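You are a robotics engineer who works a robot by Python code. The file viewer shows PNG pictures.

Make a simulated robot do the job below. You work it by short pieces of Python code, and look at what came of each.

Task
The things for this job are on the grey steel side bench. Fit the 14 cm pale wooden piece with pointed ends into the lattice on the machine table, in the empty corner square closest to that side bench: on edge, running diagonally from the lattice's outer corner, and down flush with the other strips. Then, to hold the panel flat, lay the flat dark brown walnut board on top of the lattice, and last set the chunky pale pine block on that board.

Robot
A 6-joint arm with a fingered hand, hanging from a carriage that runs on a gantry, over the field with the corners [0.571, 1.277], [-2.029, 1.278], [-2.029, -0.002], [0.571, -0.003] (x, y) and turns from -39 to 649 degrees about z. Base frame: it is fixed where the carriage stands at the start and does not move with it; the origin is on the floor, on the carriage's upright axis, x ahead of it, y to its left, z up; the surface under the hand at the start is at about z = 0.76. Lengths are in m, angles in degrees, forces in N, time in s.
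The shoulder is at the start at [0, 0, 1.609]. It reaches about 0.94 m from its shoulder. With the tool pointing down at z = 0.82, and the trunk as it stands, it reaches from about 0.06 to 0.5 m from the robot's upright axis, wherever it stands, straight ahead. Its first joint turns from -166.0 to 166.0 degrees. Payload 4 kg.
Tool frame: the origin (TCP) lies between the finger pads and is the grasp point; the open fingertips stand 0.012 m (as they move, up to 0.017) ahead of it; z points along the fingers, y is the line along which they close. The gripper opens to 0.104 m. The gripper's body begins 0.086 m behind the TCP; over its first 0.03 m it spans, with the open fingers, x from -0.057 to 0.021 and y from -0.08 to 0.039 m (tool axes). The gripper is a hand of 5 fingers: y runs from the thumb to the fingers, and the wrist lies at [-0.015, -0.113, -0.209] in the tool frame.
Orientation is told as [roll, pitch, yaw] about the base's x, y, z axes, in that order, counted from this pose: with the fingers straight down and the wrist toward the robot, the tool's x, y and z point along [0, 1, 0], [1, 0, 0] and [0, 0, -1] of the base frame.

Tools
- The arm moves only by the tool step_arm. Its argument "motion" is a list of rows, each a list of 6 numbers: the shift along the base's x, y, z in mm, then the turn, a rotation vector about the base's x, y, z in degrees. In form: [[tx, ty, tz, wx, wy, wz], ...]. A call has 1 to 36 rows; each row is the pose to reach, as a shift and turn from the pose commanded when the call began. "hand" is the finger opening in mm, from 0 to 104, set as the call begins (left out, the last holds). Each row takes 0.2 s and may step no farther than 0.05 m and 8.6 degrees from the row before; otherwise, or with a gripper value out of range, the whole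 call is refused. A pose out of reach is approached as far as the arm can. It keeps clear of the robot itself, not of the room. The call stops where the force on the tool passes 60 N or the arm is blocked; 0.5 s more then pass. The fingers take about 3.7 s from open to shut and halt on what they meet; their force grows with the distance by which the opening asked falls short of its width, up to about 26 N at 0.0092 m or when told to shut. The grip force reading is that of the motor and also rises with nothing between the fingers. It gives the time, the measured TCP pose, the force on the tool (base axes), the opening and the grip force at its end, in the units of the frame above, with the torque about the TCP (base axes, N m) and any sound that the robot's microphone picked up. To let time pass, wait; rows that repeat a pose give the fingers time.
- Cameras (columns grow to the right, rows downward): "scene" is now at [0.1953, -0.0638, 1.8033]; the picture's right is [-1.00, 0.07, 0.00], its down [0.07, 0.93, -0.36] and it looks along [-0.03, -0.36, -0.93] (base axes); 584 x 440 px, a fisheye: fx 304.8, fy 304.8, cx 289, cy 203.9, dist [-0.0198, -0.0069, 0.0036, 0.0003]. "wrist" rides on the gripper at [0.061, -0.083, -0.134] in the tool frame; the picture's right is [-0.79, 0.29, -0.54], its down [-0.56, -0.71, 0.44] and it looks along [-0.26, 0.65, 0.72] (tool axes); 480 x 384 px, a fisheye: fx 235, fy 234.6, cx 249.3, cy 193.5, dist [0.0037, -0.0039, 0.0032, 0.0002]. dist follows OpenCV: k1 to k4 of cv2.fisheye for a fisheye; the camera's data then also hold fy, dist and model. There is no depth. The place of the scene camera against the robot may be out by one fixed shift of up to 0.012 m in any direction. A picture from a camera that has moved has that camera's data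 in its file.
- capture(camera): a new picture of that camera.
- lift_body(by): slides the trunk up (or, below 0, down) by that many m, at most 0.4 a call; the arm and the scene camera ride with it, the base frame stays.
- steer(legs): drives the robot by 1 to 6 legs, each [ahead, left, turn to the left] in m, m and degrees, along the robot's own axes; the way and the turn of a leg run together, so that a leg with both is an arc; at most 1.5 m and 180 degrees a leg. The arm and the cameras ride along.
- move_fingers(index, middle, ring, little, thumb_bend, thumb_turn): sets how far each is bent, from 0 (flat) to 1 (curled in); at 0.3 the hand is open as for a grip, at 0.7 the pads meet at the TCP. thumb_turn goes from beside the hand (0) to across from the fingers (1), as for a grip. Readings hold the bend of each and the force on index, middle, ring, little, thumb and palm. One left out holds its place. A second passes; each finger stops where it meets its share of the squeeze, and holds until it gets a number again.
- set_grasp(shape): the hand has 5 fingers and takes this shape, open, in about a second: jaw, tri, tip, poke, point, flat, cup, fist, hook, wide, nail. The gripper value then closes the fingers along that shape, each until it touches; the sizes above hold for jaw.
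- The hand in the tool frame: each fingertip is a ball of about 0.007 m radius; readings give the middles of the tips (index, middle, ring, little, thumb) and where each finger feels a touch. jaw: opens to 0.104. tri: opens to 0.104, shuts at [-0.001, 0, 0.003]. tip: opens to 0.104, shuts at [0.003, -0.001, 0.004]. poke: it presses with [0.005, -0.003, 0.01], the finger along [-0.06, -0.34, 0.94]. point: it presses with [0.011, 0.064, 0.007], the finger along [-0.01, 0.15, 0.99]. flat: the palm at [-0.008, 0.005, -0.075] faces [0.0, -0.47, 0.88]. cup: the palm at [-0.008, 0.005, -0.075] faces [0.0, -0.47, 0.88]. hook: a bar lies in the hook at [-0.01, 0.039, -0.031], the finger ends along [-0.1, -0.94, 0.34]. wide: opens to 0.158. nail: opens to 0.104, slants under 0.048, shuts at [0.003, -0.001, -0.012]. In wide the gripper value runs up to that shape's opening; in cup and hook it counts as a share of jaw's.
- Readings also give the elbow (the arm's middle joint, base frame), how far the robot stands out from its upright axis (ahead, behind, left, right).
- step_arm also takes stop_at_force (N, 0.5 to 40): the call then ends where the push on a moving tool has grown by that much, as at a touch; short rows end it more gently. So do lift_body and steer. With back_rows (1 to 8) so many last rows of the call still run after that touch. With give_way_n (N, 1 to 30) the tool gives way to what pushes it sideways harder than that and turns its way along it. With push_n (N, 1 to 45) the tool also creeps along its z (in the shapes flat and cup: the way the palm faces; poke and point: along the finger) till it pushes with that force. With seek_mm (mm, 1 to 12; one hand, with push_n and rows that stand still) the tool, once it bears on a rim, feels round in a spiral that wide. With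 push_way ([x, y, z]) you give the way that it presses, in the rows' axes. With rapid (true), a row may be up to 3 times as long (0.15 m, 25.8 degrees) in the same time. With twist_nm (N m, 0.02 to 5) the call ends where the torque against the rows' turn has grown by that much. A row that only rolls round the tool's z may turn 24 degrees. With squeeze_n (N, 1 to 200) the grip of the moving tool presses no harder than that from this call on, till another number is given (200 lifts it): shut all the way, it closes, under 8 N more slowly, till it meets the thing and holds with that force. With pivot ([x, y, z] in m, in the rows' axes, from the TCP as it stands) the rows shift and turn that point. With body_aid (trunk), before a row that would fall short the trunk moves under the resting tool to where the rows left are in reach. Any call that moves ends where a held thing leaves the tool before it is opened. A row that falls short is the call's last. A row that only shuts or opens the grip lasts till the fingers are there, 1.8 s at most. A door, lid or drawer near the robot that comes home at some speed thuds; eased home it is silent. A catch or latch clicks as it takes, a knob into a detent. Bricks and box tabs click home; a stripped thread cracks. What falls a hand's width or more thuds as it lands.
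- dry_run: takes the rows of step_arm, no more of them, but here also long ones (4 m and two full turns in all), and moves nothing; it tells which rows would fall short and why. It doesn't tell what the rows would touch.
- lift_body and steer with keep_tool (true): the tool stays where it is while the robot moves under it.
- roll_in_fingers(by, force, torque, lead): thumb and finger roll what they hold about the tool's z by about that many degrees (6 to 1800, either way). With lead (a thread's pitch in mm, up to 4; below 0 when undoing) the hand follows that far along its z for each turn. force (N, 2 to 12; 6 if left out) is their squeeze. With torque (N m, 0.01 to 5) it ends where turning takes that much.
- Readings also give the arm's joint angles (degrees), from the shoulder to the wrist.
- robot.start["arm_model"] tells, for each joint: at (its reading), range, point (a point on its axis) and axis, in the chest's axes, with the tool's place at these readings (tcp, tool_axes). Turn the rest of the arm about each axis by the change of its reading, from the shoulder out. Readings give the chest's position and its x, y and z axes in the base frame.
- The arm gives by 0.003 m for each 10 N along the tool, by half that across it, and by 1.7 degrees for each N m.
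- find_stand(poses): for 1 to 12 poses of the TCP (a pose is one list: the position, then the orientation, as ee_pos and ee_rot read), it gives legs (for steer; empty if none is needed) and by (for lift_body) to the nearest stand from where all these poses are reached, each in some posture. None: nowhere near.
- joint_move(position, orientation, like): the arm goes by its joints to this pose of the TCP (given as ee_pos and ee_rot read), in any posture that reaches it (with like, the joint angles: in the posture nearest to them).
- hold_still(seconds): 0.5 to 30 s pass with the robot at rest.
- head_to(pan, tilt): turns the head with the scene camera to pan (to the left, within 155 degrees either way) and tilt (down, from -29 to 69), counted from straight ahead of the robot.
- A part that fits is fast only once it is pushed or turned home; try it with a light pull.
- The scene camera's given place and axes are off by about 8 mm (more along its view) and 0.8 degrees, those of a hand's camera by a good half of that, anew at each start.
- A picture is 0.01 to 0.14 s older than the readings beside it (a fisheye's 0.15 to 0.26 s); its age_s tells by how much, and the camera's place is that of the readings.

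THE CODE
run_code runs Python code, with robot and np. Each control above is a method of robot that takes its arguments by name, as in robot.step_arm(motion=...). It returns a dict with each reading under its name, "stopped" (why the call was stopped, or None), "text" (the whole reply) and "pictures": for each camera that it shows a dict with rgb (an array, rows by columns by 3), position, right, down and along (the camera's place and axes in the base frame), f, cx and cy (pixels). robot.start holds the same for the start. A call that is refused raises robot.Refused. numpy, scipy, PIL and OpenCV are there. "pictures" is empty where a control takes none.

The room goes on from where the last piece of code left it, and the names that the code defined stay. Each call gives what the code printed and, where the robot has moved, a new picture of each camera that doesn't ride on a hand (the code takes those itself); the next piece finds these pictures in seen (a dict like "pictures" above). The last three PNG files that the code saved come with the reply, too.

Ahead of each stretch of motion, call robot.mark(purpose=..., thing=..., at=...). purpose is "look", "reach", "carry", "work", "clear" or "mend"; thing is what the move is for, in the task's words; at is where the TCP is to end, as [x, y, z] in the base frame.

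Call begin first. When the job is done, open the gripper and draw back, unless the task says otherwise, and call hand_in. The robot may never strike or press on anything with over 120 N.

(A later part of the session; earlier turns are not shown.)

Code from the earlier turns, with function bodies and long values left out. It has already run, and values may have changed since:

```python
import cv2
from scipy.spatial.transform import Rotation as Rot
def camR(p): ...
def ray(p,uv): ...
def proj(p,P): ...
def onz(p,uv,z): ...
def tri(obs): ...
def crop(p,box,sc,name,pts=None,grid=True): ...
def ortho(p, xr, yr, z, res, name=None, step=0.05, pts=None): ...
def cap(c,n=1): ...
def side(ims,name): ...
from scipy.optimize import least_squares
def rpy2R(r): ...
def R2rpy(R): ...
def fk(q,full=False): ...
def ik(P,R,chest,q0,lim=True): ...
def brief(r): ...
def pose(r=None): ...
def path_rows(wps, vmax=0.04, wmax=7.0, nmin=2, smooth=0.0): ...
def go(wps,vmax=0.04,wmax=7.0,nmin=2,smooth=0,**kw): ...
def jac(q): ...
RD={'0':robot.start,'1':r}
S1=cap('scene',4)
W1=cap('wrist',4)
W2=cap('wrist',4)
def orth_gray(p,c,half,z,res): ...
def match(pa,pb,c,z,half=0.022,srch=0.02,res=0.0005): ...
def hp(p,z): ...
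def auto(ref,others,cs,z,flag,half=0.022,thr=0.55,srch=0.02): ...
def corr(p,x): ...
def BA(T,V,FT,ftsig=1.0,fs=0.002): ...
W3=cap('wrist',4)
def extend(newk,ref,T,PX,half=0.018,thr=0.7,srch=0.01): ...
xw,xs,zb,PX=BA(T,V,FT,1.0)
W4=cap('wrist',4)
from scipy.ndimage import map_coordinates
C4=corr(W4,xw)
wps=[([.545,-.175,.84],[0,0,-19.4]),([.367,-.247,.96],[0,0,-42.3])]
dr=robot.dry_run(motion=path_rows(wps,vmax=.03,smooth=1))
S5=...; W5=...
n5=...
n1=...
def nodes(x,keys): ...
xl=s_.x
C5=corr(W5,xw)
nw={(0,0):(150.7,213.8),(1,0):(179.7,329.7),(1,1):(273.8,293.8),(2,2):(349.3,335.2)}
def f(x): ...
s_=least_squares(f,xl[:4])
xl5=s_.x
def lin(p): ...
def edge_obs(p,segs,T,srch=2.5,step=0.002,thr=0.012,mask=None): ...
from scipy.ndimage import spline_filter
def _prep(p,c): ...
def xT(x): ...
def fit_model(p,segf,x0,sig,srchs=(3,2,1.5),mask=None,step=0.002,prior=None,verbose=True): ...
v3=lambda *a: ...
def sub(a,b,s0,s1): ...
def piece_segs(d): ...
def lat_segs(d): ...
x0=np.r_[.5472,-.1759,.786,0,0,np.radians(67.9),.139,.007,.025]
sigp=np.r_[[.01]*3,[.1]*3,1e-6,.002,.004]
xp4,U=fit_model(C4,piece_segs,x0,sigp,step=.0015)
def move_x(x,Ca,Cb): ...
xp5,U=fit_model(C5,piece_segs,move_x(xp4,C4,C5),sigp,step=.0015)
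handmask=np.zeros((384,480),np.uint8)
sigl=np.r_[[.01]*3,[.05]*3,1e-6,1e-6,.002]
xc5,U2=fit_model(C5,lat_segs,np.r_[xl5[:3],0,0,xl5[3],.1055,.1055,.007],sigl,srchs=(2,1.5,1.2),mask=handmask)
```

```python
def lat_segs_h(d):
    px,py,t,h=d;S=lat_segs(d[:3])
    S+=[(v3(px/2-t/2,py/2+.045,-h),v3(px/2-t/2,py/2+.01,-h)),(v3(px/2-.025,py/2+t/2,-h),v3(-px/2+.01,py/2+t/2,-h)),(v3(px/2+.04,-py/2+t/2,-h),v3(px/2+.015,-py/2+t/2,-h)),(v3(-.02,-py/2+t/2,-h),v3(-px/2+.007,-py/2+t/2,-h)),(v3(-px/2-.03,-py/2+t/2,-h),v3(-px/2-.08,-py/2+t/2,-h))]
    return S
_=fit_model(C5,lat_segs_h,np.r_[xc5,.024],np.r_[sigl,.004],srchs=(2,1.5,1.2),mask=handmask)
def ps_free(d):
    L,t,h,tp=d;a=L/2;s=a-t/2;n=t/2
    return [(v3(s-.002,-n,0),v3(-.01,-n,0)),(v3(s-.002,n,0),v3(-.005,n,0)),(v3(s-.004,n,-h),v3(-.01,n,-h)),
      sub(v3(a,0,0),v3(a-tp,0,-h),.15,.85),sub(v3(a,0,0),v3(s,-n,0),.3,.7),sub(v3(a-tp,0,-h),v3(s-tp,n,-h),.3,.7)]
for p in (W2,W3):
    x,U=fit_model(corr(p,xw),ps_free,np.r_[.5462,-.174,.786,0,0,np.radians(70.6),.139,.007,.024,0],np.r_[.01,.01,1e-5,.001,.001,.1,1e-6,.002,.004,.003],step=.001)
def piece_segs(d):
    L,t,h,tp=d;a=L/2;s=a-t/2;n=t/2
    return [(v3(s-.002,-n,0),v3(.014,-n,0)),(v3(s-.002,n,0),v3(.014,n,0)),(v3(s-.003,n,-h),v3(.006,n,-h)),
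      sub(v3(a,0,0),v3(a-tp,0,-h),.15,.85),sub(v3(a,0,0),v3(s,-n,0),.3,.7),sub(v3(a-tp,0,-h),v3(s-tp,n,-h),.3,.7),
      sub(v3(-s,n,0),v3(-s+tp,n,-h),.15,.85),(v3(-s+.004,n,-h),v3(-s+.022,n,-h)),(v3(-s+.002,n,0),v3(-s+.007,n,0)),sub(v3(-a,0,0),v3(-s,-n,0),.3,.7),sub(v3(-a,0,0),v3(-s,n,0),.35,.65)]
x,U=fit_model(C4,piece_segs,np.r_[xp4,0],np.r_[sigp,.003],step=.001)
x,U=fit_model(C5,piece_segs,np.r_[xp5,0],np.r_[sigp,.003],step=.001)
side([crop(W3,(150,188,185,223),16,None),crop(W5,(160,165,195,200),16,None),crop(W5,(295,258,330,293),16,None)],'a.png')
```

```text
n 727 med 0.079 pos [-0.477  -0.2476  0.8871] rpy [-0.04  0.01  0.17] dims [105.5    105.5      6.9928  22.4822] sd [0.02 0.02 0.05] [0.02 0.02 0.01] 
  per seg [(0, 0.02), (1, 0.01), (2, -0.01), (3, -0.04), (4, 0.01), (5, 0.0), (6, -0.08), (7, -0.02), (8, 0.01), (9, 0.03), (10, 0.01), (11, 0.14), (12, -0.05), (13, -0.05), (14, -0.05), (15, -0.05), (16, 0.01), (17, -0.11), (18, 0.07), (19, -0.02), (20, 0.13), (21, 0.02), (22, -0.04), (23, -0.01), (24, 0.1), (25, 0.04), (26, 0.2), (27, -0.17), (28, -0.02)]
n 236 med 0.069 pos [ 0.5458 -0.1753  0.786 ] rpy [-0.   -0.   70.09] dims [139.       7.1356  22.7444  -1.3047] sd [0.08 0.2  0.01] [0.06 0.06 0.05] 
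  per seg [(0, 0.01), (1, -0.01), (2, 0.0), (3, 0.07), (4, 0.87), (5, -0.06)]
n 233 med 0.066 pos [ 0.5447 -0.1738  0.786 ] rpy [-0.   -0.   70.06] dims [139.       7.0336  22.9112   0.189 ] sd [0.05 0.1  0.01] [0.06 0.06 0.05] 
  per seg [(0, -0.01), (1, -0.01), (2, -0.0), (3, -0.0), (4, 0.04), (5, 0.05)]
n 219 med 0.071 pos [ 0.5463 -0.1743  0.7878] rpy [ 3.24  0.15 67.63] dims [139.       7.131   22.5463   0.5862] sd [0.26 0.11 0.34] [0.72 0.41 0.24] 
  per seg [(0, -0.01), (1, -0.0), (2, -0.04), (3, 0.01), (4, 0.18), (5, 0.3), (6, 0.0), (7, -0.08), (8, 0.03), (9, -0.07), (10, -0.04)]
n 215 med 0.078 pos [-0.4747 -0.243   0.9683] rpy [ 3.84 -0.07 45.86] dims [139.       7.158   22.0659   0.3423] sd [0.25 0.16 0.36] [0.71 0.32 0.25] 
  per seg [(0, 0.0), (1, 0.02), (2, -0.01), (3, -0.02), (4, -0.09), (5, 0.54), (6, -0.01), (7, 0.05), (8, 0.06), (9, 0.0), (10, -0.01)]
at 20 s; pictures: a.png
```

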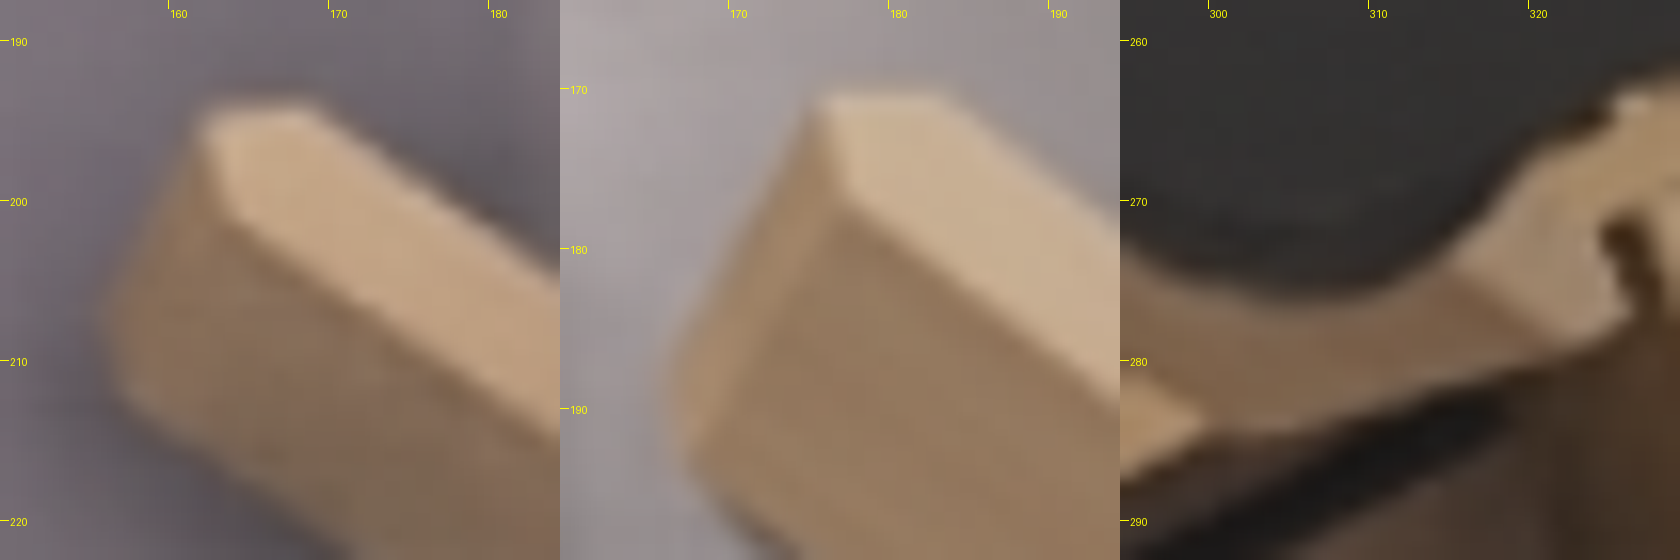

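```python
def ps_top(d):
    L,t=d;a=L/2;s=a-t/2;n=t/2
    return [(v3(s-.004,-n,0),v3(-s+.004,-n,0)),(v3(s-.004,n,0),v3(-s+.004,n,0))]+[sub(v3(e*a,0,0),v3(e*s,g*n,0),.45,.55) for e,g in ((1,-1),(-1,1),(-1,-1))]
_=fit_model(corr(W1,xw),ps_top,np.r_[.5462,-.174,.786,0,0,np.radians(70.6),.139,.007],np.r_[.01,.01,1e-5,.001,.001,.1,.01,.002],srchs=(2,1.5,1.2),step=.002)
DIM=[.1387,.007,.0225,0]
sigp=np.r_[[.01]*3,[.1]*3,1e-6,.0002,.0001,.0001]
xp5,U=fit_model(C5,piece_segs,np.r_[xp5[:6],DIM],sigp,step=.001)
def rel(xp,xc):
    Rc,tc=xT(xc);Rd=Rc@Rot.from_euler('z',45,degrees=True).as_matrix();Rp,tp=xT(xp)
    pts=np.array([[xp[6]/2,0,0],[-xp[6]/2,0,0],[xp[6]/2,0,-xp[8]],[-xp[6]/2,0,-xp[8]]])@Rp.T+tp
    print('tips top A,B / bottom A,B (along, across, up) mm\n',((pts-tc)@Rd*1000).round(2),'rpy',Rot.from_matrix(Rd.T@Rp).as_euler('xyz',degrees=True).round(2))
def delta(xp,xc,ztop):
    Rc,tc=xT(xc);Rd=Rc@Rot.from_euler('z',45,degrees=True).as_matrix();Rp,tp=xT(xp)
    dR=Rd@Rp.T;Pt,Rt=pose()
    Pn=dR@(Pt-tp)+tc+Rc[:,2]*ztop
    return np.r_[(Pn-Pt)*1000,np.degrees(Rot.from_matrix(dR).as_rotvec())],Pn
rel(xp5,xc5)
Pt,Rt=pose();Rp,tp=xT(xp5);print('piece pt 9mm below top in tool',(tp-Rp[:,2]*.009-Pt)@Rt)
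d,Pn=delta(xp5,xc5,.0225+.005);print(d,Pn)
rows=[(d*u).round(2).tolist() for u in (.12,.35,.62,.85,.96,1)]
print(robot.dry_run(motion=rows)['text'])
robot.mark(purpose='carry',thing='14 cm pale wooden piece with pointed ends',at=Pn.round(4).tolist())
r=brief(robot.step_arm(motion=rows));RD['6']=r
W6=cap('wrist',4);C6=corr(W6,xw)
xp6,U=fit_model(C6,piece_segs,np.r_[move_x(xp5,C5,C6)[:6],DIM],sigp,step=.001,srchs=(1.5,1.2,1.0))
xc6,U2=fit_model(C6,lat_segs,xc5,sigl,srchs=(3,2,1.5,1.2),mask=handmask)
rel(xp6,xc6)
crop(W6,(100,130,380,360),5,'b.png',pts=np.vstack([U,U2]))
```

```text
n 132 med 0.061 pos [ 0.5475 -0.1723  0.786 ] rpy [ 0.    0.   69.95] dims [140.2509   7.2051] sd [0.08 0.21 0.01] [0.06 0.06 0.05] 
  per seg [(0, 0.01), (1, 0.01), (2, 0.0), (3, 0.08), (4, 0.09)]
n 216 med 0.072 pos [-0.4746 -0.243   0.9682] rpy [ 3.17  0.24 45.65] dims [138.7      7.1044  22.5032   0.0661] sd [0.21 0.1  0.26] [0.18 0.3  0.19] 
  per seg [(0, 0.0), (1, 0.02), (2, -0.01), (3, -0.01), (4, -0.03), (5, 0.65), (6, -0.0), (7, 0.04), (8, 0.06), (9, 0.05), (10, -0.01)]
tips top A,B / bottom A,B (along, across, up) mm
 [[ 74.3    2.16  80.87]
 [-64.39   0.99  81.35]
 [ 74.21   3.41  58.4 ]
 [-64.48   2.24  58.89]] rpy [3.18 0.2  0.48]
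piece pt 9mm below top in tool [-0.0019 -0.0007  0.0006]
[ -2.0292  -4.9805 -53.5791  -2.0908  -2.4083  -0.4743] [-0.4752 -0.2467  0.9062]
every row is in reach
fingertips at the last pose, as now bent (base frame): [[-0.465, -0.25, 0.903], [-0.476, -0.261, 0.903], [-0.5, -0.261, 0.972], [-0.513, -0.272, 0.976], [-0.481, -0.243, 0.903]]
stopped None | t 21.9 | ee_pos [-0.4758, -0.2463, 0.9069] | ee_rot [-0.4, -3.4, -42.0] | force [0.5, -0.5, -1.0] | wrist_torque [0.03, -0.03, 0.0] | width 0.0024 | grip_force 16.0 | finger forces [8.2, 6.2, 0.1, 0.0, 14.3, 0.1] | joint angles [28.4, -6.1, 0.0, 109.5, 20.6, -62.3, -7.8] | robot x, y, heading [-0.8449, -0.0052, 0.5] | chest position [-0.8457, 0.0012, 1.4481] | touch [[0.0064, 0.0038, 0.004], [-0.0097, 0.003, 0.0028], None, None, [0.0, -0.0032, 0.0028]] | joints allow a turn about the tool's z of [0.0, 0.0] | 
n 218 med 0.074 pos [-0.4756 -0.2467  0.9136] rpy [ 0.3   0.05 45.33] dims [138.7      7.1923  22.5366   0.0682] sd [0.24 0.14 0.3 ] [0.19 0.32 0.2 ] 
  per seg [(0, 0.01), (1, 0.01), (2, -0.01), (3, 0.02), (4, 0.01), (5, -0.0), (6, -0.04), (7, -0.05), (8, 0.06), (9, -0.02)]
n 597 med 0.079 pos [-0.4759 -0.2474  0.8858] rpy [0.08 0.01 0.19] dims [105.5    105.5      6.9634] sd [0.01 0.02 0.03] [0.02 0.02 0.01] 
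  per seg [(0, 0.08), (1, 0.3), (2, -0.17), (3, -0.07), (4, 0.03), (5, 0.01), (6, -0.09), (7, 0.0), (8, 0.11), (9, 0.05), (10, -0.03), (11, 0.17), (12, -0.08), (13, -0.03), (14, 0.03), (16, 0.11), (17, -0.16), (19, -0.03), (20, 0.09), (21, -0.02), (22, -0.07), (23, 0.02)]
tips top A,B / bottom A,B (along, across, up) mm
 [[ 70.13   0.46  27.66]
 [-68.57   0.1   27.9 ]
 [ 70.09   0.55   5.12]
 [-68.61   0.19   5.36]] rpy [0.23 0.1  0.15]
at 22 s; pictures: scene, b.png
```

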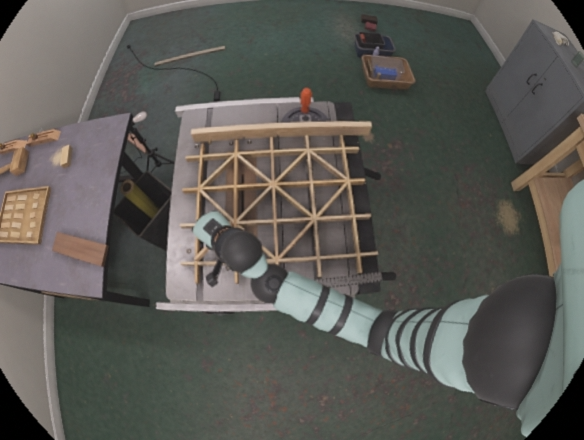

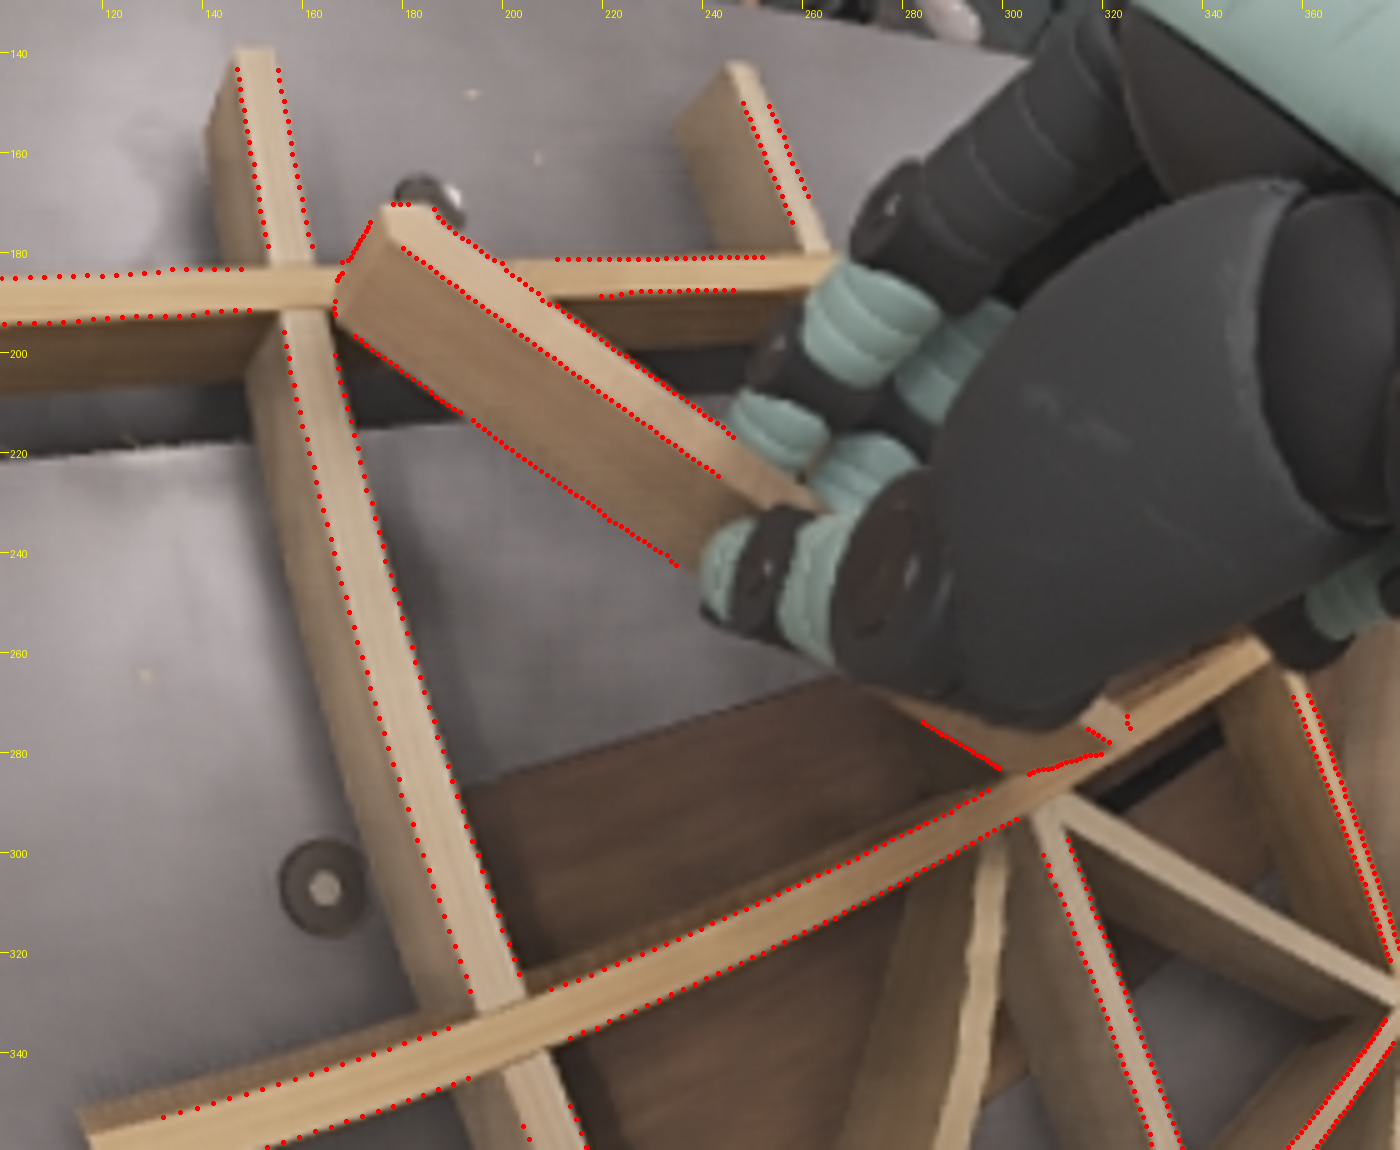

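```python
ua=v3(1,1,0)/2**.5;uc=v3(-1,1,0)/2**.5
c=-0.6*ua-0.2*uc
robot.mark(purpose='work',thing='14 cm pale wooden piece with pointed ends',at=[-.4761,-.2469,.879])
rows=[[c[0],c[1],-z,0,0,-0.12] for z in (1.5,3,4.2,5.2,6.2,7.2,8.5,10,12,14,17,20,23,25,27)]
r=brief(robot.step_arm(motion=rows,stop_at_force=4));RD['7']=r
def meas(xp_prev,C_prev,xc_prev,name='b.png',segs=piece_segs):
    W=cap('wrist',4);C=corr(W,xw)
    xp,U=fit_model(C,segs,np.r_[move_x(xp_prev,C_prev,C)[:6],DIM],sigp,step=.001,srchs=(3,2,1.2,1.0))
    xc,U2=fit_model(C,lat_segs,xc_prev,sigl,srchs=(3,2,1.5,1.2),mask=handmask)
    rel(xp,xc)
    crop(W,(130,140,350,320),6,name)
    return C,xp,xc
C7,xp7,xc7=meas(xp6,C6,xc6)
```

```text
stopped stopped in row 6: the force on the tool changed by as much as was asked; the commanded pose now lies on the row's line, as far along as the tool got | t 23.6 | ee_pos [-0.4756, -0.2485, 0.9025] | ee_rot [-0.4, -3.4, -42.0] | force [0.7, -0.6, 1.5] | wrist_torque [0.02, 0.0, -0.01] | width 0.0023 | grip_force 15.6 | finger forces [8.5, 6.1, 0.0, 0.1, 14.9, 0.0] | joint angles [29.0, -6.1, 0.0, 108.7, 19.3, -61.6, -7.0] | robot x, y, heading [-0.8449, -0.0052, 0.5] | chest position [-0.8457, 0.0012, 1.4481] | touch [[0.0056, 0.0036, 0.0044], [-0.0098, 0.0031, 0.0029], None, None, [-0.0001, -0.0023, 0.0026]] | joints allow a turn about the tool's z of [0.0, 0.0] | stopped in row 6 the force on the tool changed by as much as was asked; the commanded pose now lies on the row's line, as far along as the tool got | 
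n 220 med 0.067 pos [-0.4766 -0.2482  0.9114] rpy [ 0.54 -0.21 45.1 ] dims [138.7      7.2134  22.5065  -0.0285] sd [0.21 0.11 0.25] [0.18 0.3  0.19] 
  per seg [(0, 0.0), (1, 0.0), (2, -0.0), (3, 0.04), (4, -0.06), (5, -0.03), (6, -0.02), (7, -0.05), (8, 0.13), (9, -0.13), (10, -0.13)]
n 596 med 0.089 pos [-0.4774 -0.2468  0.8882] rpy [ 0.11 -0.1   0.16] dims [105.5001 105.4999   6.997 ] sd [0.01 0.02 0.03] [0.02 0.02 0.01] 
  per seg [(0, 0.04), (1, -0.04), (2, -0.31), (3, 0.37), (4, 0.05), (5, 0.0), (6, -0.07), (7, -0.06), (8, 0.06), (9, -0.01), (10, -0.05), (11, 0.18), (12, -0.05), (13, 0.07), (14, -0.05), (16, 0.05), (17, -0.23), (19, -0.05), (20, 0.06), (21, -0.02), (22, -0.09), (23, -0.0)]
tips top A,B / bottom A,B (along, across, up) mm
 [[ 69.01  -1.66  23.31]
 [-69.69  -1.53  23.18]
 [ 69.03  -1.45   0.81]
 [-69.67  -1.32   0.67]] rpy [ 0.53 -0.06 -0.05]
at 24 s; pictures: scene, b.png
```

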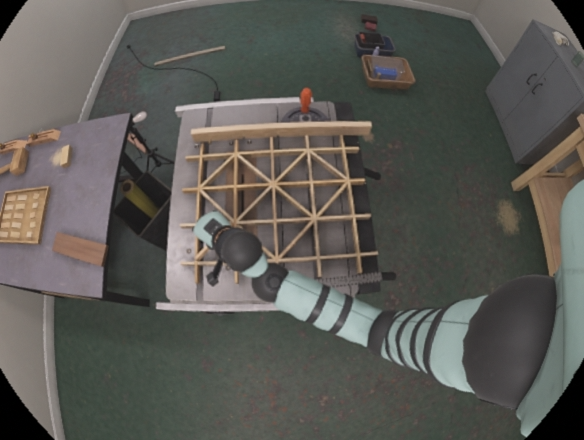

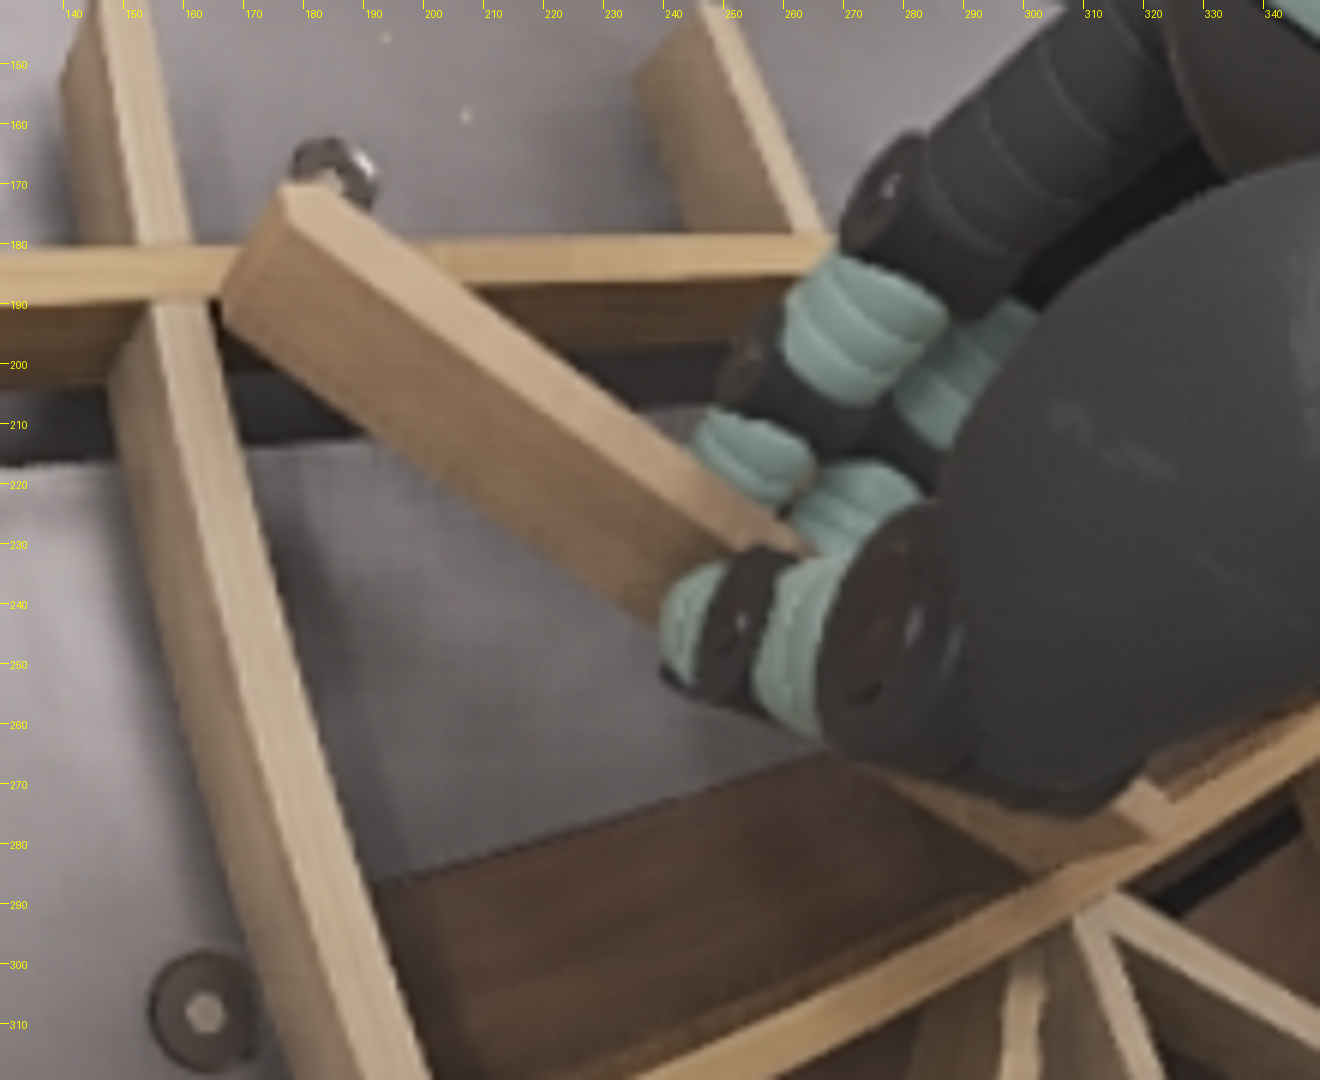

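```python
DIM=[.1393,.007,.0225,0]
c=0.62*ua+1.8*uc
r=brief(robot.step_arm(motion=[[c[0]*.4,c[1]*.4,0.6,0,0,0],[c[0],c[1],0.6,0,0,0]]));RD['8']=r
C8,xp8,xc8=meas(xp7,C7,xc7)
```

```text
stopped None | t 24.1 | ee_pos [-0.4782, -0.2466, 0.9025] | ee_rot [-0.4, -3.5, -41.9] | force [0.1, -0.2, 0.7] | wrist_torque [-0.02, -0.05, 0.02] | width 0.0023 | grip_force 15.3 | finger forces [8.6, 6.2, 0.1, 0.0, 14.4, 0.1] | joint angles [28.8, -6.3, 0.0, 109.0, 19.6, -61.6, -7.1] | robot x, y, heading [-0.8449, -0.0052, 0.5] | chest position [-0.8458, 0.0012, 1.4481] | touch [[0.0063, 0.0034, 0.0039], [-0.0098, 0.0032, 0.0026], None, None, [-0.0001, -0.0033, 0.003]] | joints allow a turn about the tool's z of [0.0, 0.0] | 
n 222 med 0.072 pos [-0.4774 -0.2459  0.9104] rpy [ 0.46 -0.34 45.3 ] dims [139.3      7.2097  22.5042  -0.0491] sd [0.24 0.13 0.29] [0.18 0.34 0.21] 
  per seg [(0, 0.03), (1, -0.0), (2, -0.0), (3, 0.01), (4, -0.09), (5, -1.0), (6, 0.0), (7, -0.03), (8, 0.09), (9, -0.22), (10, -0.25)]
n 595 med 0.079 pos [-0.4782 -0.2452  0.8875] rpy [ 0.14 -0.05  0.22] dims [105.5001 105.4999   6.9893] sd [0.01 0.02 0.03] [0.02 0.02 0.01] 
  per seg [(0, 0.02), (1, -0.02), (2, -0.3), (3, 0.36), (4, 0.06), (5, 0.03), (6, -0.08), (7, -0.03), (8, 0.13), (9, 0.0), (10, -0.07), (11, 0.19), (12, -0.05), (13, -0.01), (14, -0.07), (16, 0.06), (17, -0.2), (19, -0.06), (20, 0.01), (21, -0.03), (22, -0.04), (23, -0.01)]
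tips top A,B / bottom A,B (along, across, up) mm
 [[ 69.81  -0.97  23.11]
 [-69.49  -1.19  22.6 ]
 [ 69.89  -0.82   0.61]
 [-69.41  -1.04   0.1 ]] rpy [ 0.39 -0.21  0.09]
at 24 s; pictures: scene, b.png
```

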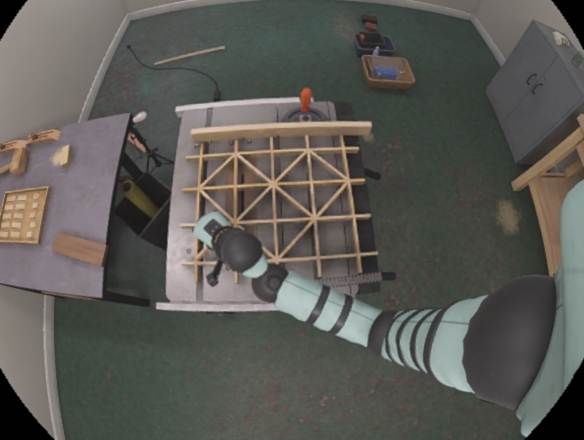

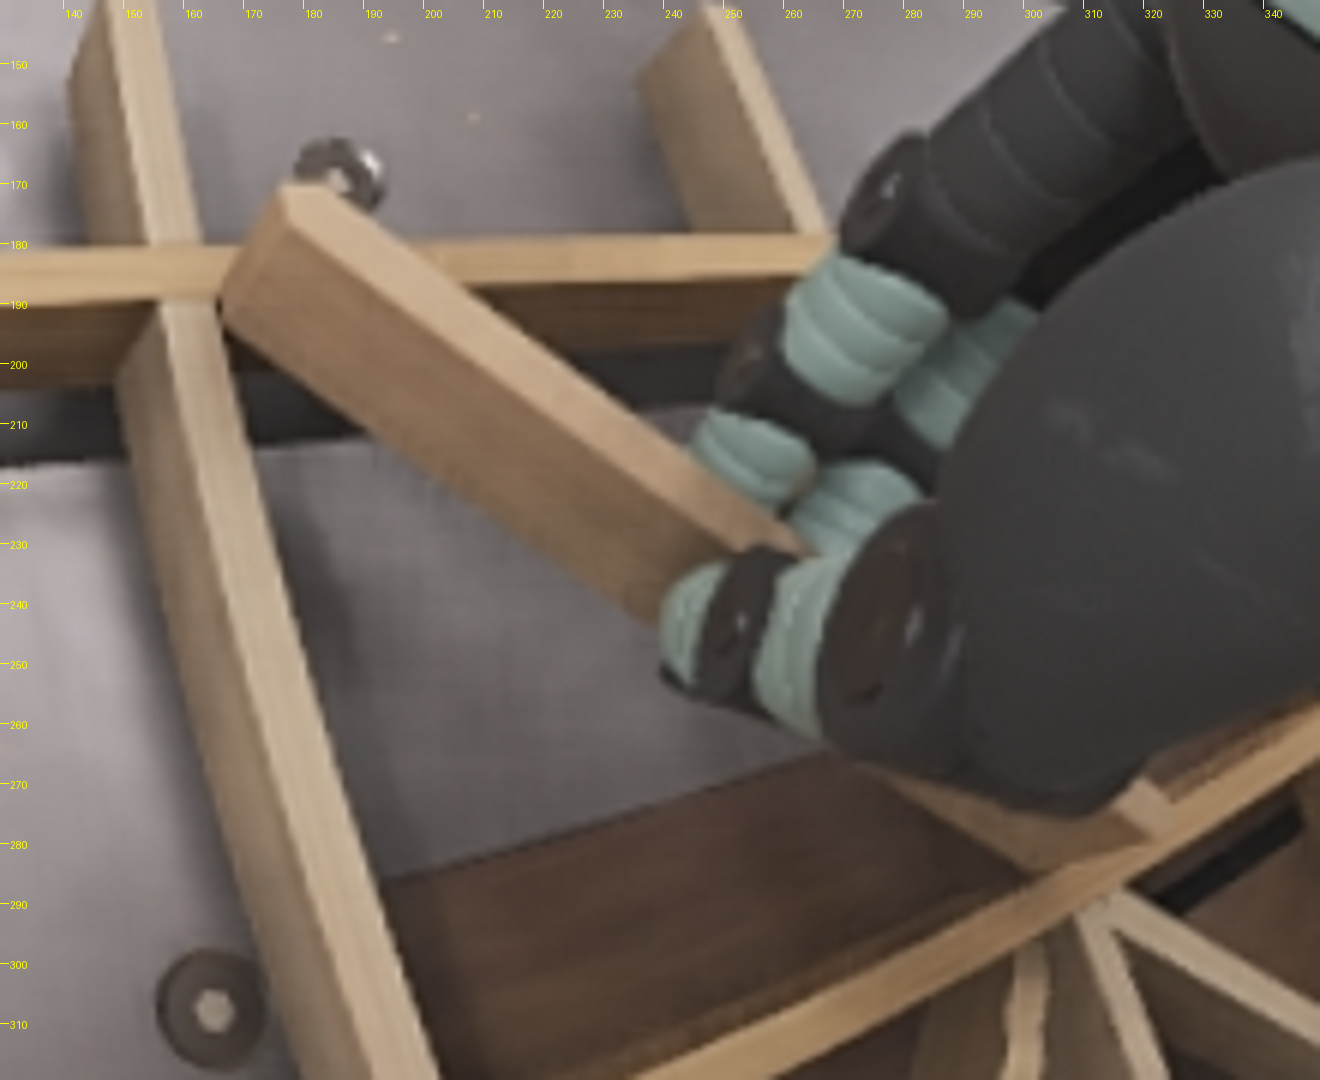

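```python
c=-0.2*ua+0.95*uc
r=brief(robot.step_arm(motion=[[c[0],c[1],0,0,0,0]]));RD['9']=r
C9,xp9,xc9=meas(xp8,C8,xc8)
```

```text
stopped None | t 24.6 | ee_pos [-0.4776, -0.2466, 0.9027] | ee_rot [-0.4, -3.5, -42.2] | force [-0.4, 0.0, -0.3] | wrist_torque [0.0, -0.04, -0.03] | width 0.0023 | grip_force 15.9 | finger forces [8.6, 6.0, 0.0, 0.0, 14.3, 0.0] | joint angles [28.6, -6.5, 0.0, 109.2, 19.8, -61.6, -7.2] | robot x, y, heading [-0.8449, -0.0052, 0.5] | chest position [-0.8458, 0.0012, 1.4481] | touch [[0.0063, 0.0044, 0.0041], [-0.0097, 0.0028, 0.0029], None, None, [0.0007, -0.0024, 0.002]] | joints allow a turn about the tool's z of [0.0, 0.0] | 
n 222 med 0.073 pos [-0.4773 -0.2456  0.9114] rpy [ 0.29 -0.5  45.27] dims [139.3      7.1955  22.5264   0.0329] sd [0.23 0.13 0.28] [0.19 0.31 0.2 ] 
  per seg [(0, 0.02), (1, 0.01), (2, 0.0), (3, 0.04), (4, -0.04), (5, -0.22), (6, 0.02), (7, -0.03), (8, 0.0), (9, 0.12)]
n 592 med 0.08 pos [-0.477  -0.2457  0.8884] rpy [ 0.08 -0.08  0.16] dims [105.5001 105.4999   6.9809] sd [0.01 0.02 0.03] [0.02 0.02 0.01] 
  per seg [(0, 0.05), (1, 0.15), (2, -0.11), (3, -0.11), (4, 0.03), (5, 0.01), (6, -0.07), (7, -0.0), (8, 0.12), (9, 0.01), (10, -0.06), (11, 0.18), (12, -0.07), (13, 0.02), (14, 0.0), (16, 0.07), (17, -0.19), (19, 0.0), (20, 0.06), (21, -0.01), (22, -0.05), (23, 0.04)]
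tips top A,B / bottom A,B (along, across, up) mm
 [[ 69.56   0.34  23.5 ]
 [-69.74   0.06  22.55]
 [ 69.71   0.45   0.98]
 [-69.58   0.18   0.02]] rpy [ 0.29 -0.39  0.11]
at 25 s; pictures: scene, b.png
```

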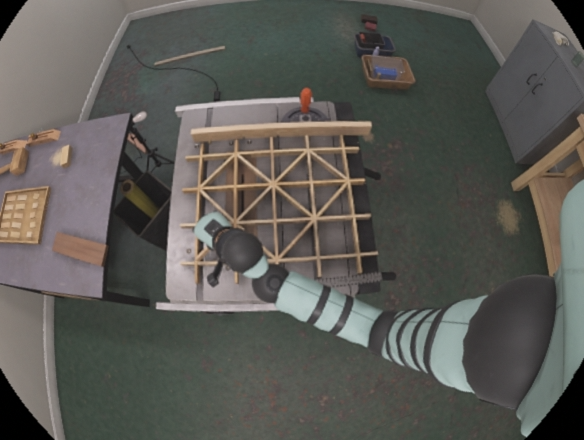

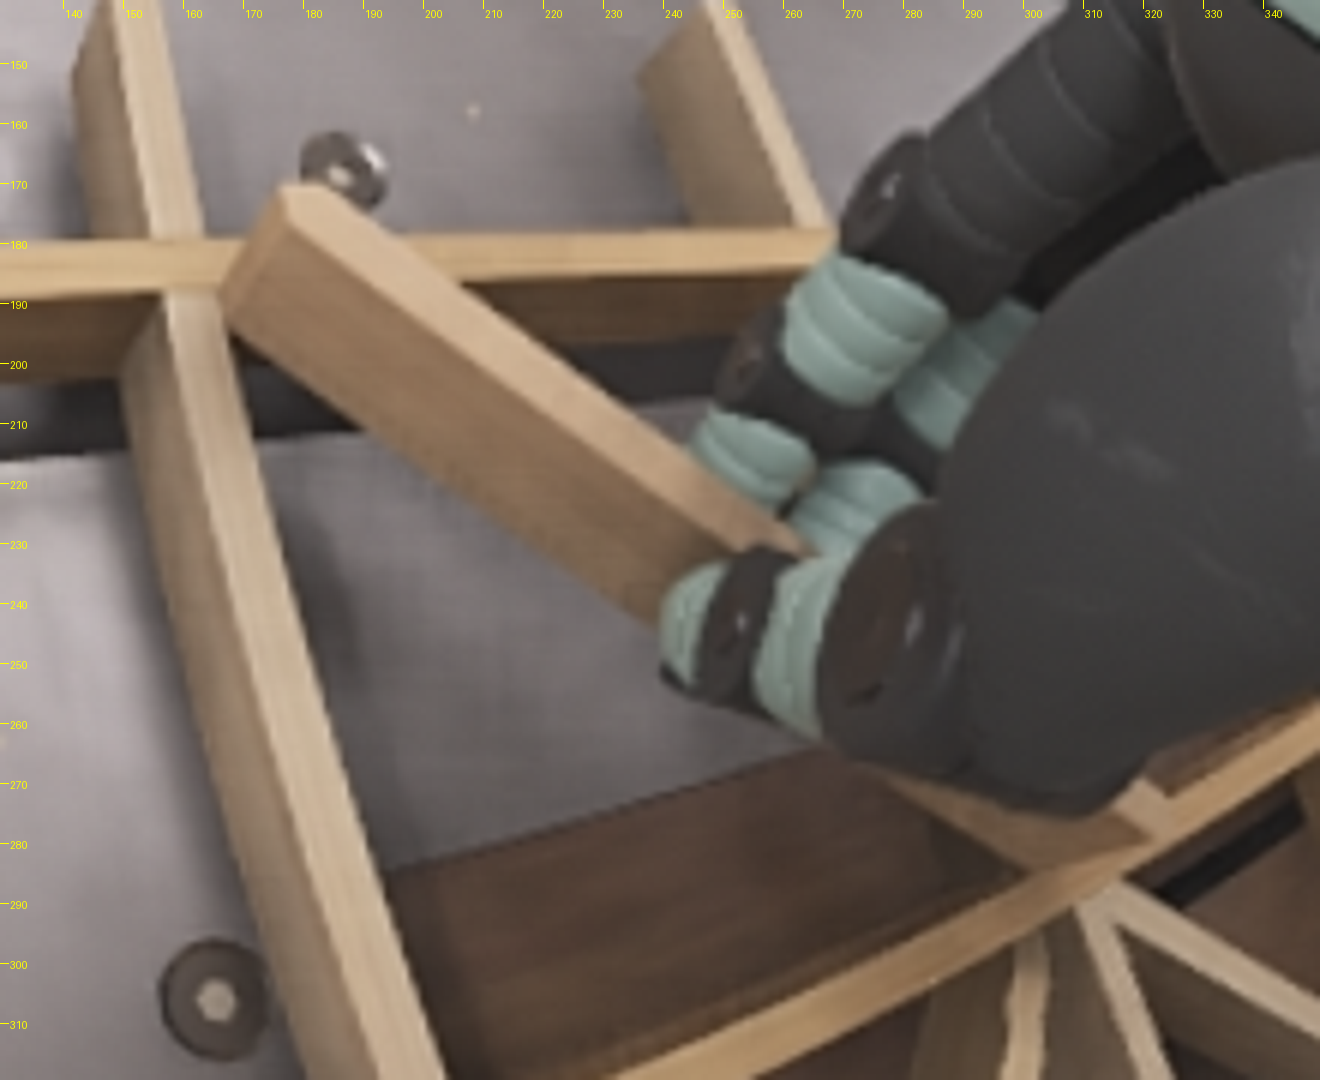

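```python
rows=[[0,0,-z,0,0,0] for z in (1,2,3,4,5.5,7,9,12,15,18,20,22,23)]
r=brief(robot.step_arm(motion=rows,stop_at_force=7));RD['10']=r
C10,xp10,xc10=meas(xp9,C9,xc9)
```

```text
stopped stopped in row 11: the force on the tool changed by as much as was asked; the commanded pose now lies on the row's line, as far along as the tool got | t 27.3 | ee_pos [-0.4758, -0.2461, 0.8907] | ee_rot [-0.5, -3.5, -42.2] | force [0.5, -0.9, 0.9] | wrist_torque [-0.08, 0.04, -0.01] | width 0.0023 | grip_force 15.8 | finger forces [8.4, 7.4, 0.0, 0.0, 15.0, 0.0] | joint angles [28.9, -6.6, 0.0, 107.0, 18.3, -59.5, -5.8] | robot x, y, heading [-0.8449, -0.0052, 0.5] | chest position [-0.8457, 0.001, 1.448] | touch [[0.006, 0.004, 0.0043], [-0.01, 0.0029, 0.0024], None, None, [-0.0012, -0.0027, 0.0029]] | joints allow a turn about the tool's z of [40.0, 0.0] | stopped in row 11 the force on the tool changed by as much as was asked; the commanded pose now lies on the row's line, as far along as the tool got | 
n 102 med 0.5 pos [-0.481  -0.2464  0.8983] rpy [ 0.38 -6.05 48.58] dims [139.3      5.6096  22.4466  -1.6232] sd [0.45 0.43 0.71] [0.32 0.63 0.36] 
  per seg [(0, -0.16), (1, 0.15), (2, 0.09), (3, 0.06), (4, 0.36), (5, -0.05), (6, 0.11), (7, -0.5), (8, 0.29), (9, -0.86), (10, -0.22)]
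n 592 med 0.088 pos [-0.476  -0.2464  0.887 ] rpy [0.12 0.07 0.19] dims [105.5001 105.4999   7.0176] sd [0.01 0.02 0.03] [0.02 0.02 0.01] 
  per seg [(0, -0.03), (1, -0.18), (2, 0.05), (3, 0.32), (4, 0.23), (5, -0.02), (6, 0.01), (7, -0.14), (8, -0.08), (9, -0.02), (10, 0.03), (11, 0.07), (12, -0.02), (13, 0.15), (14, 0.03), (16, 0.07), (17, -0.08), (19, -0.0), (20, 0.05), (21, 0.02), (22, -0.08), (23, 0.02)]
tips top A,B / bottom A,B (along, across, up) mm
 [[ 65.56   7.63  18.61]
 [-72.73  -0.61   4.03]
 [ 67.9    7.87  -3.72]
 [-70.39  -0.38 -18.29]] rpy [ 0.25 -6.01  3.41]
at 27 s; pictures: scene, b.png
```

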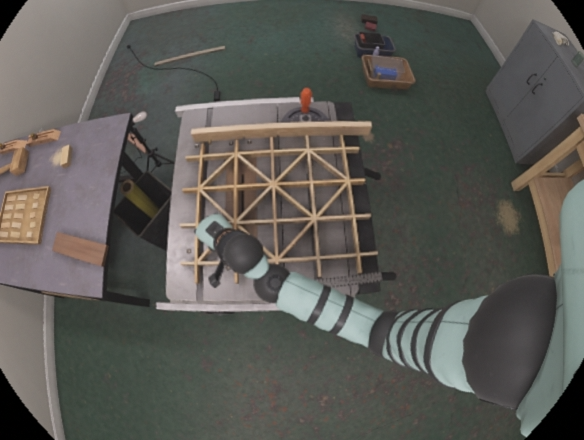

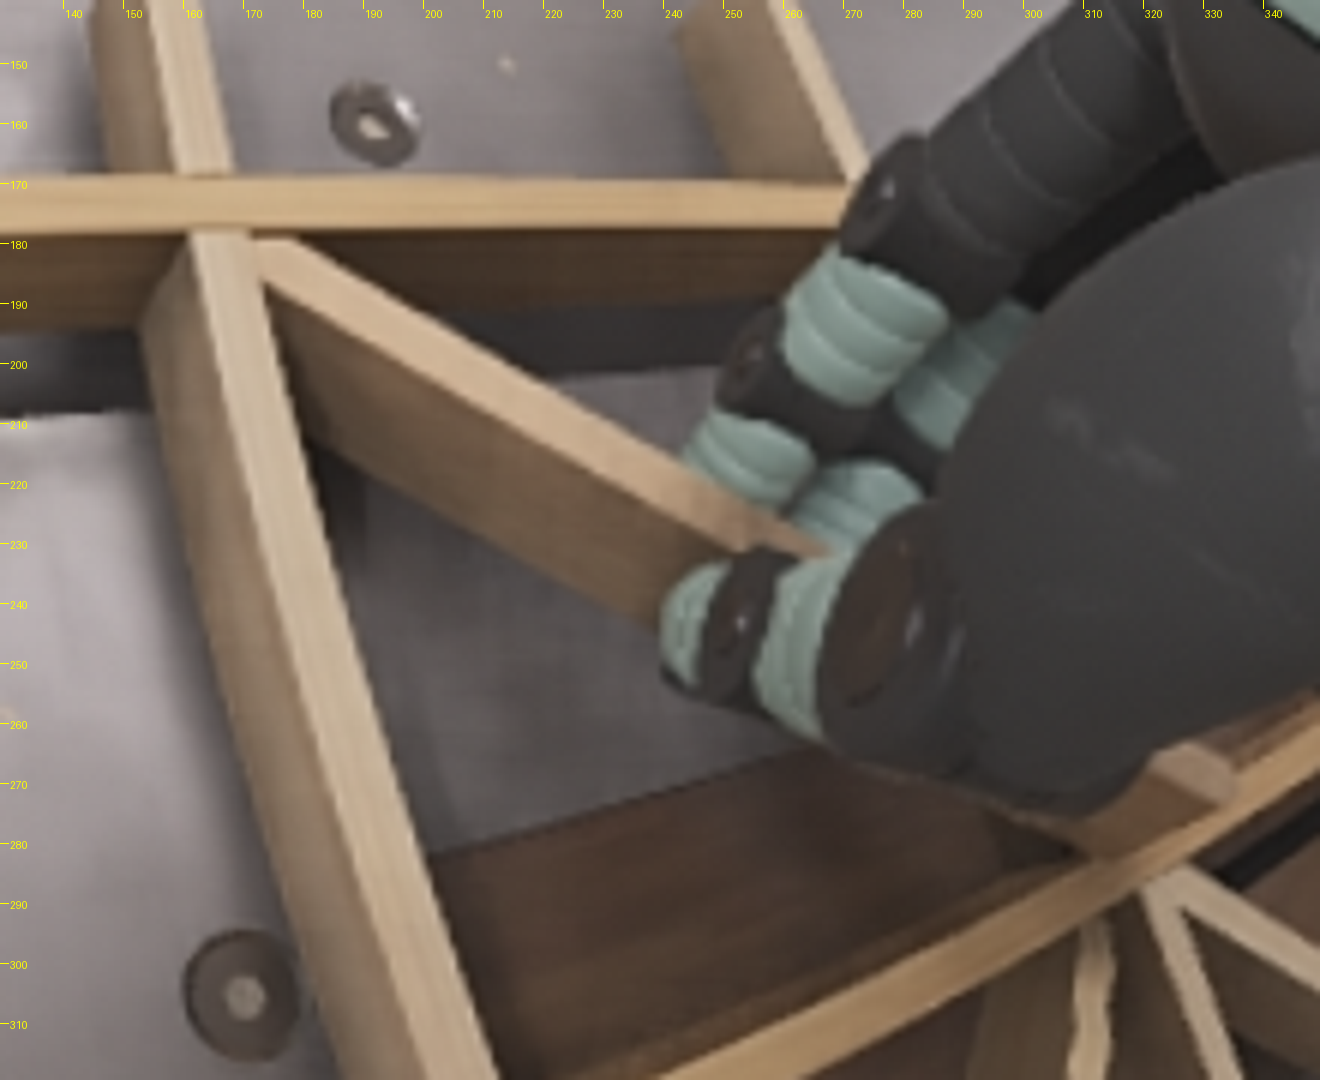

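```python
def piece_segs_in(d):
    L,t,h,tp=d;a=L/2;s=a-t/2;n=t/2
    return [(v3(s-.003,-n,0),v3(.014,-n,0)),(v3(s-.003,n,0),v3(.014,n,0)),(v3(s-.02,n,-h),v3(.008,n,-h)),
      sub(v3(a,0,0),v3(s,-n,0),.3,.7),
      sub(v3(-s,n,0),v3(-s+tp,n,-h),.15,.85),(v3(-s+.004,n,-h),v3(-s+.022,n,-h)),(v3(-s+.002,n,0),v3(-s+.008,n,0)),sub(v3(-a,0,0),v3(-s,-n,0),.3,.7),(v3(-s+.001,-n,0),v3(-s+.004,-n,0))]
def from_rel(xc,p,rpy):
    Rc,tc=xT(xc);Rd=Rc@Rot.from_euler('z',45,degrees=True).as_matrix()
    return np.r_[tc+Rd@np.array(p),Rot.from_matrix(Rd@Rot.from_euler('xyz',rpy,degrees=True).as_matrix()).as_rotvec(),DIM]
xp10,U=fit_model(C10,piece_segs_in,from_rel(xc10,[.001,0,.011],[0,9.3,0]),sigp,step=.001,srchs=(3,2,1.2,1.0))
rel(xp10,xc10)
def wire(C,xp,xc):
    L,t,h=xp[6:9];a=L/2;s=a-t/2;n=t/2
    P=np.array([[a,0,0],[s,n,0],[s,-n,0],[-a,0,0],[-s,n,0],[-s,-n,0]]);P=np.vstack([P,P[[0,1,4]]-[0,0,h]])
    R,t_=xT(xp);Rc,tc=xT(xc);k=(.1055-.007)/2
    return np.vstack([proj(C,P@R.T+t_),proj(C,np.array([[k,k,0],[-k,-k,0]])@Rc.T+tc)])
def stretch(C,g=1.8):
    q=dict(C);q['rgb']=C['rgb']*g;return q
side([crop(C10,(155,165,200,210),15,None,pts=wire(C10,xp10,xc10)),crop(stretch(C10),(295,252,340,297),15,None,pts=wire(C10,xp10,xc10))],'a.png')
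side([crop(stretch(C9),(288,258,333,303),15,None,pts=wire(C9,xp9,xc9)),crop(stretch(C7),(288,258,333,303),15,None,pts=wire(C7,xp7,xc7))],'b.png')
```

```text
n 184 med 0.084 pos [-0.4753 -0.2461  0.8972] rpy [ 1.2  10.71 44.86] dims [139.3      7.3076  22.5357   0.0408] sd [0.24 0.18 0.28] [0.22 0.36 0.28] 
  per seg [(0, 0.01), (1, -0.01), (2, 0.04), (3, -0.01), (4, -0.02), (5, 0.1), (6, -0.2), (7, -0.04), (8, 0.06)]
tips top A,B / bottom A,B (along, across, up) mm
 [[ 69.14  -0.72  -2.75]
 [-67.72   0.11  23.2 ]
 [ 64.94  -0.28 -24.89]
 [-71.92   0.56   1.07]] rpy [ 1.06 10.74 -0.35]
at 27 s; pictures: a.png, b.png
```

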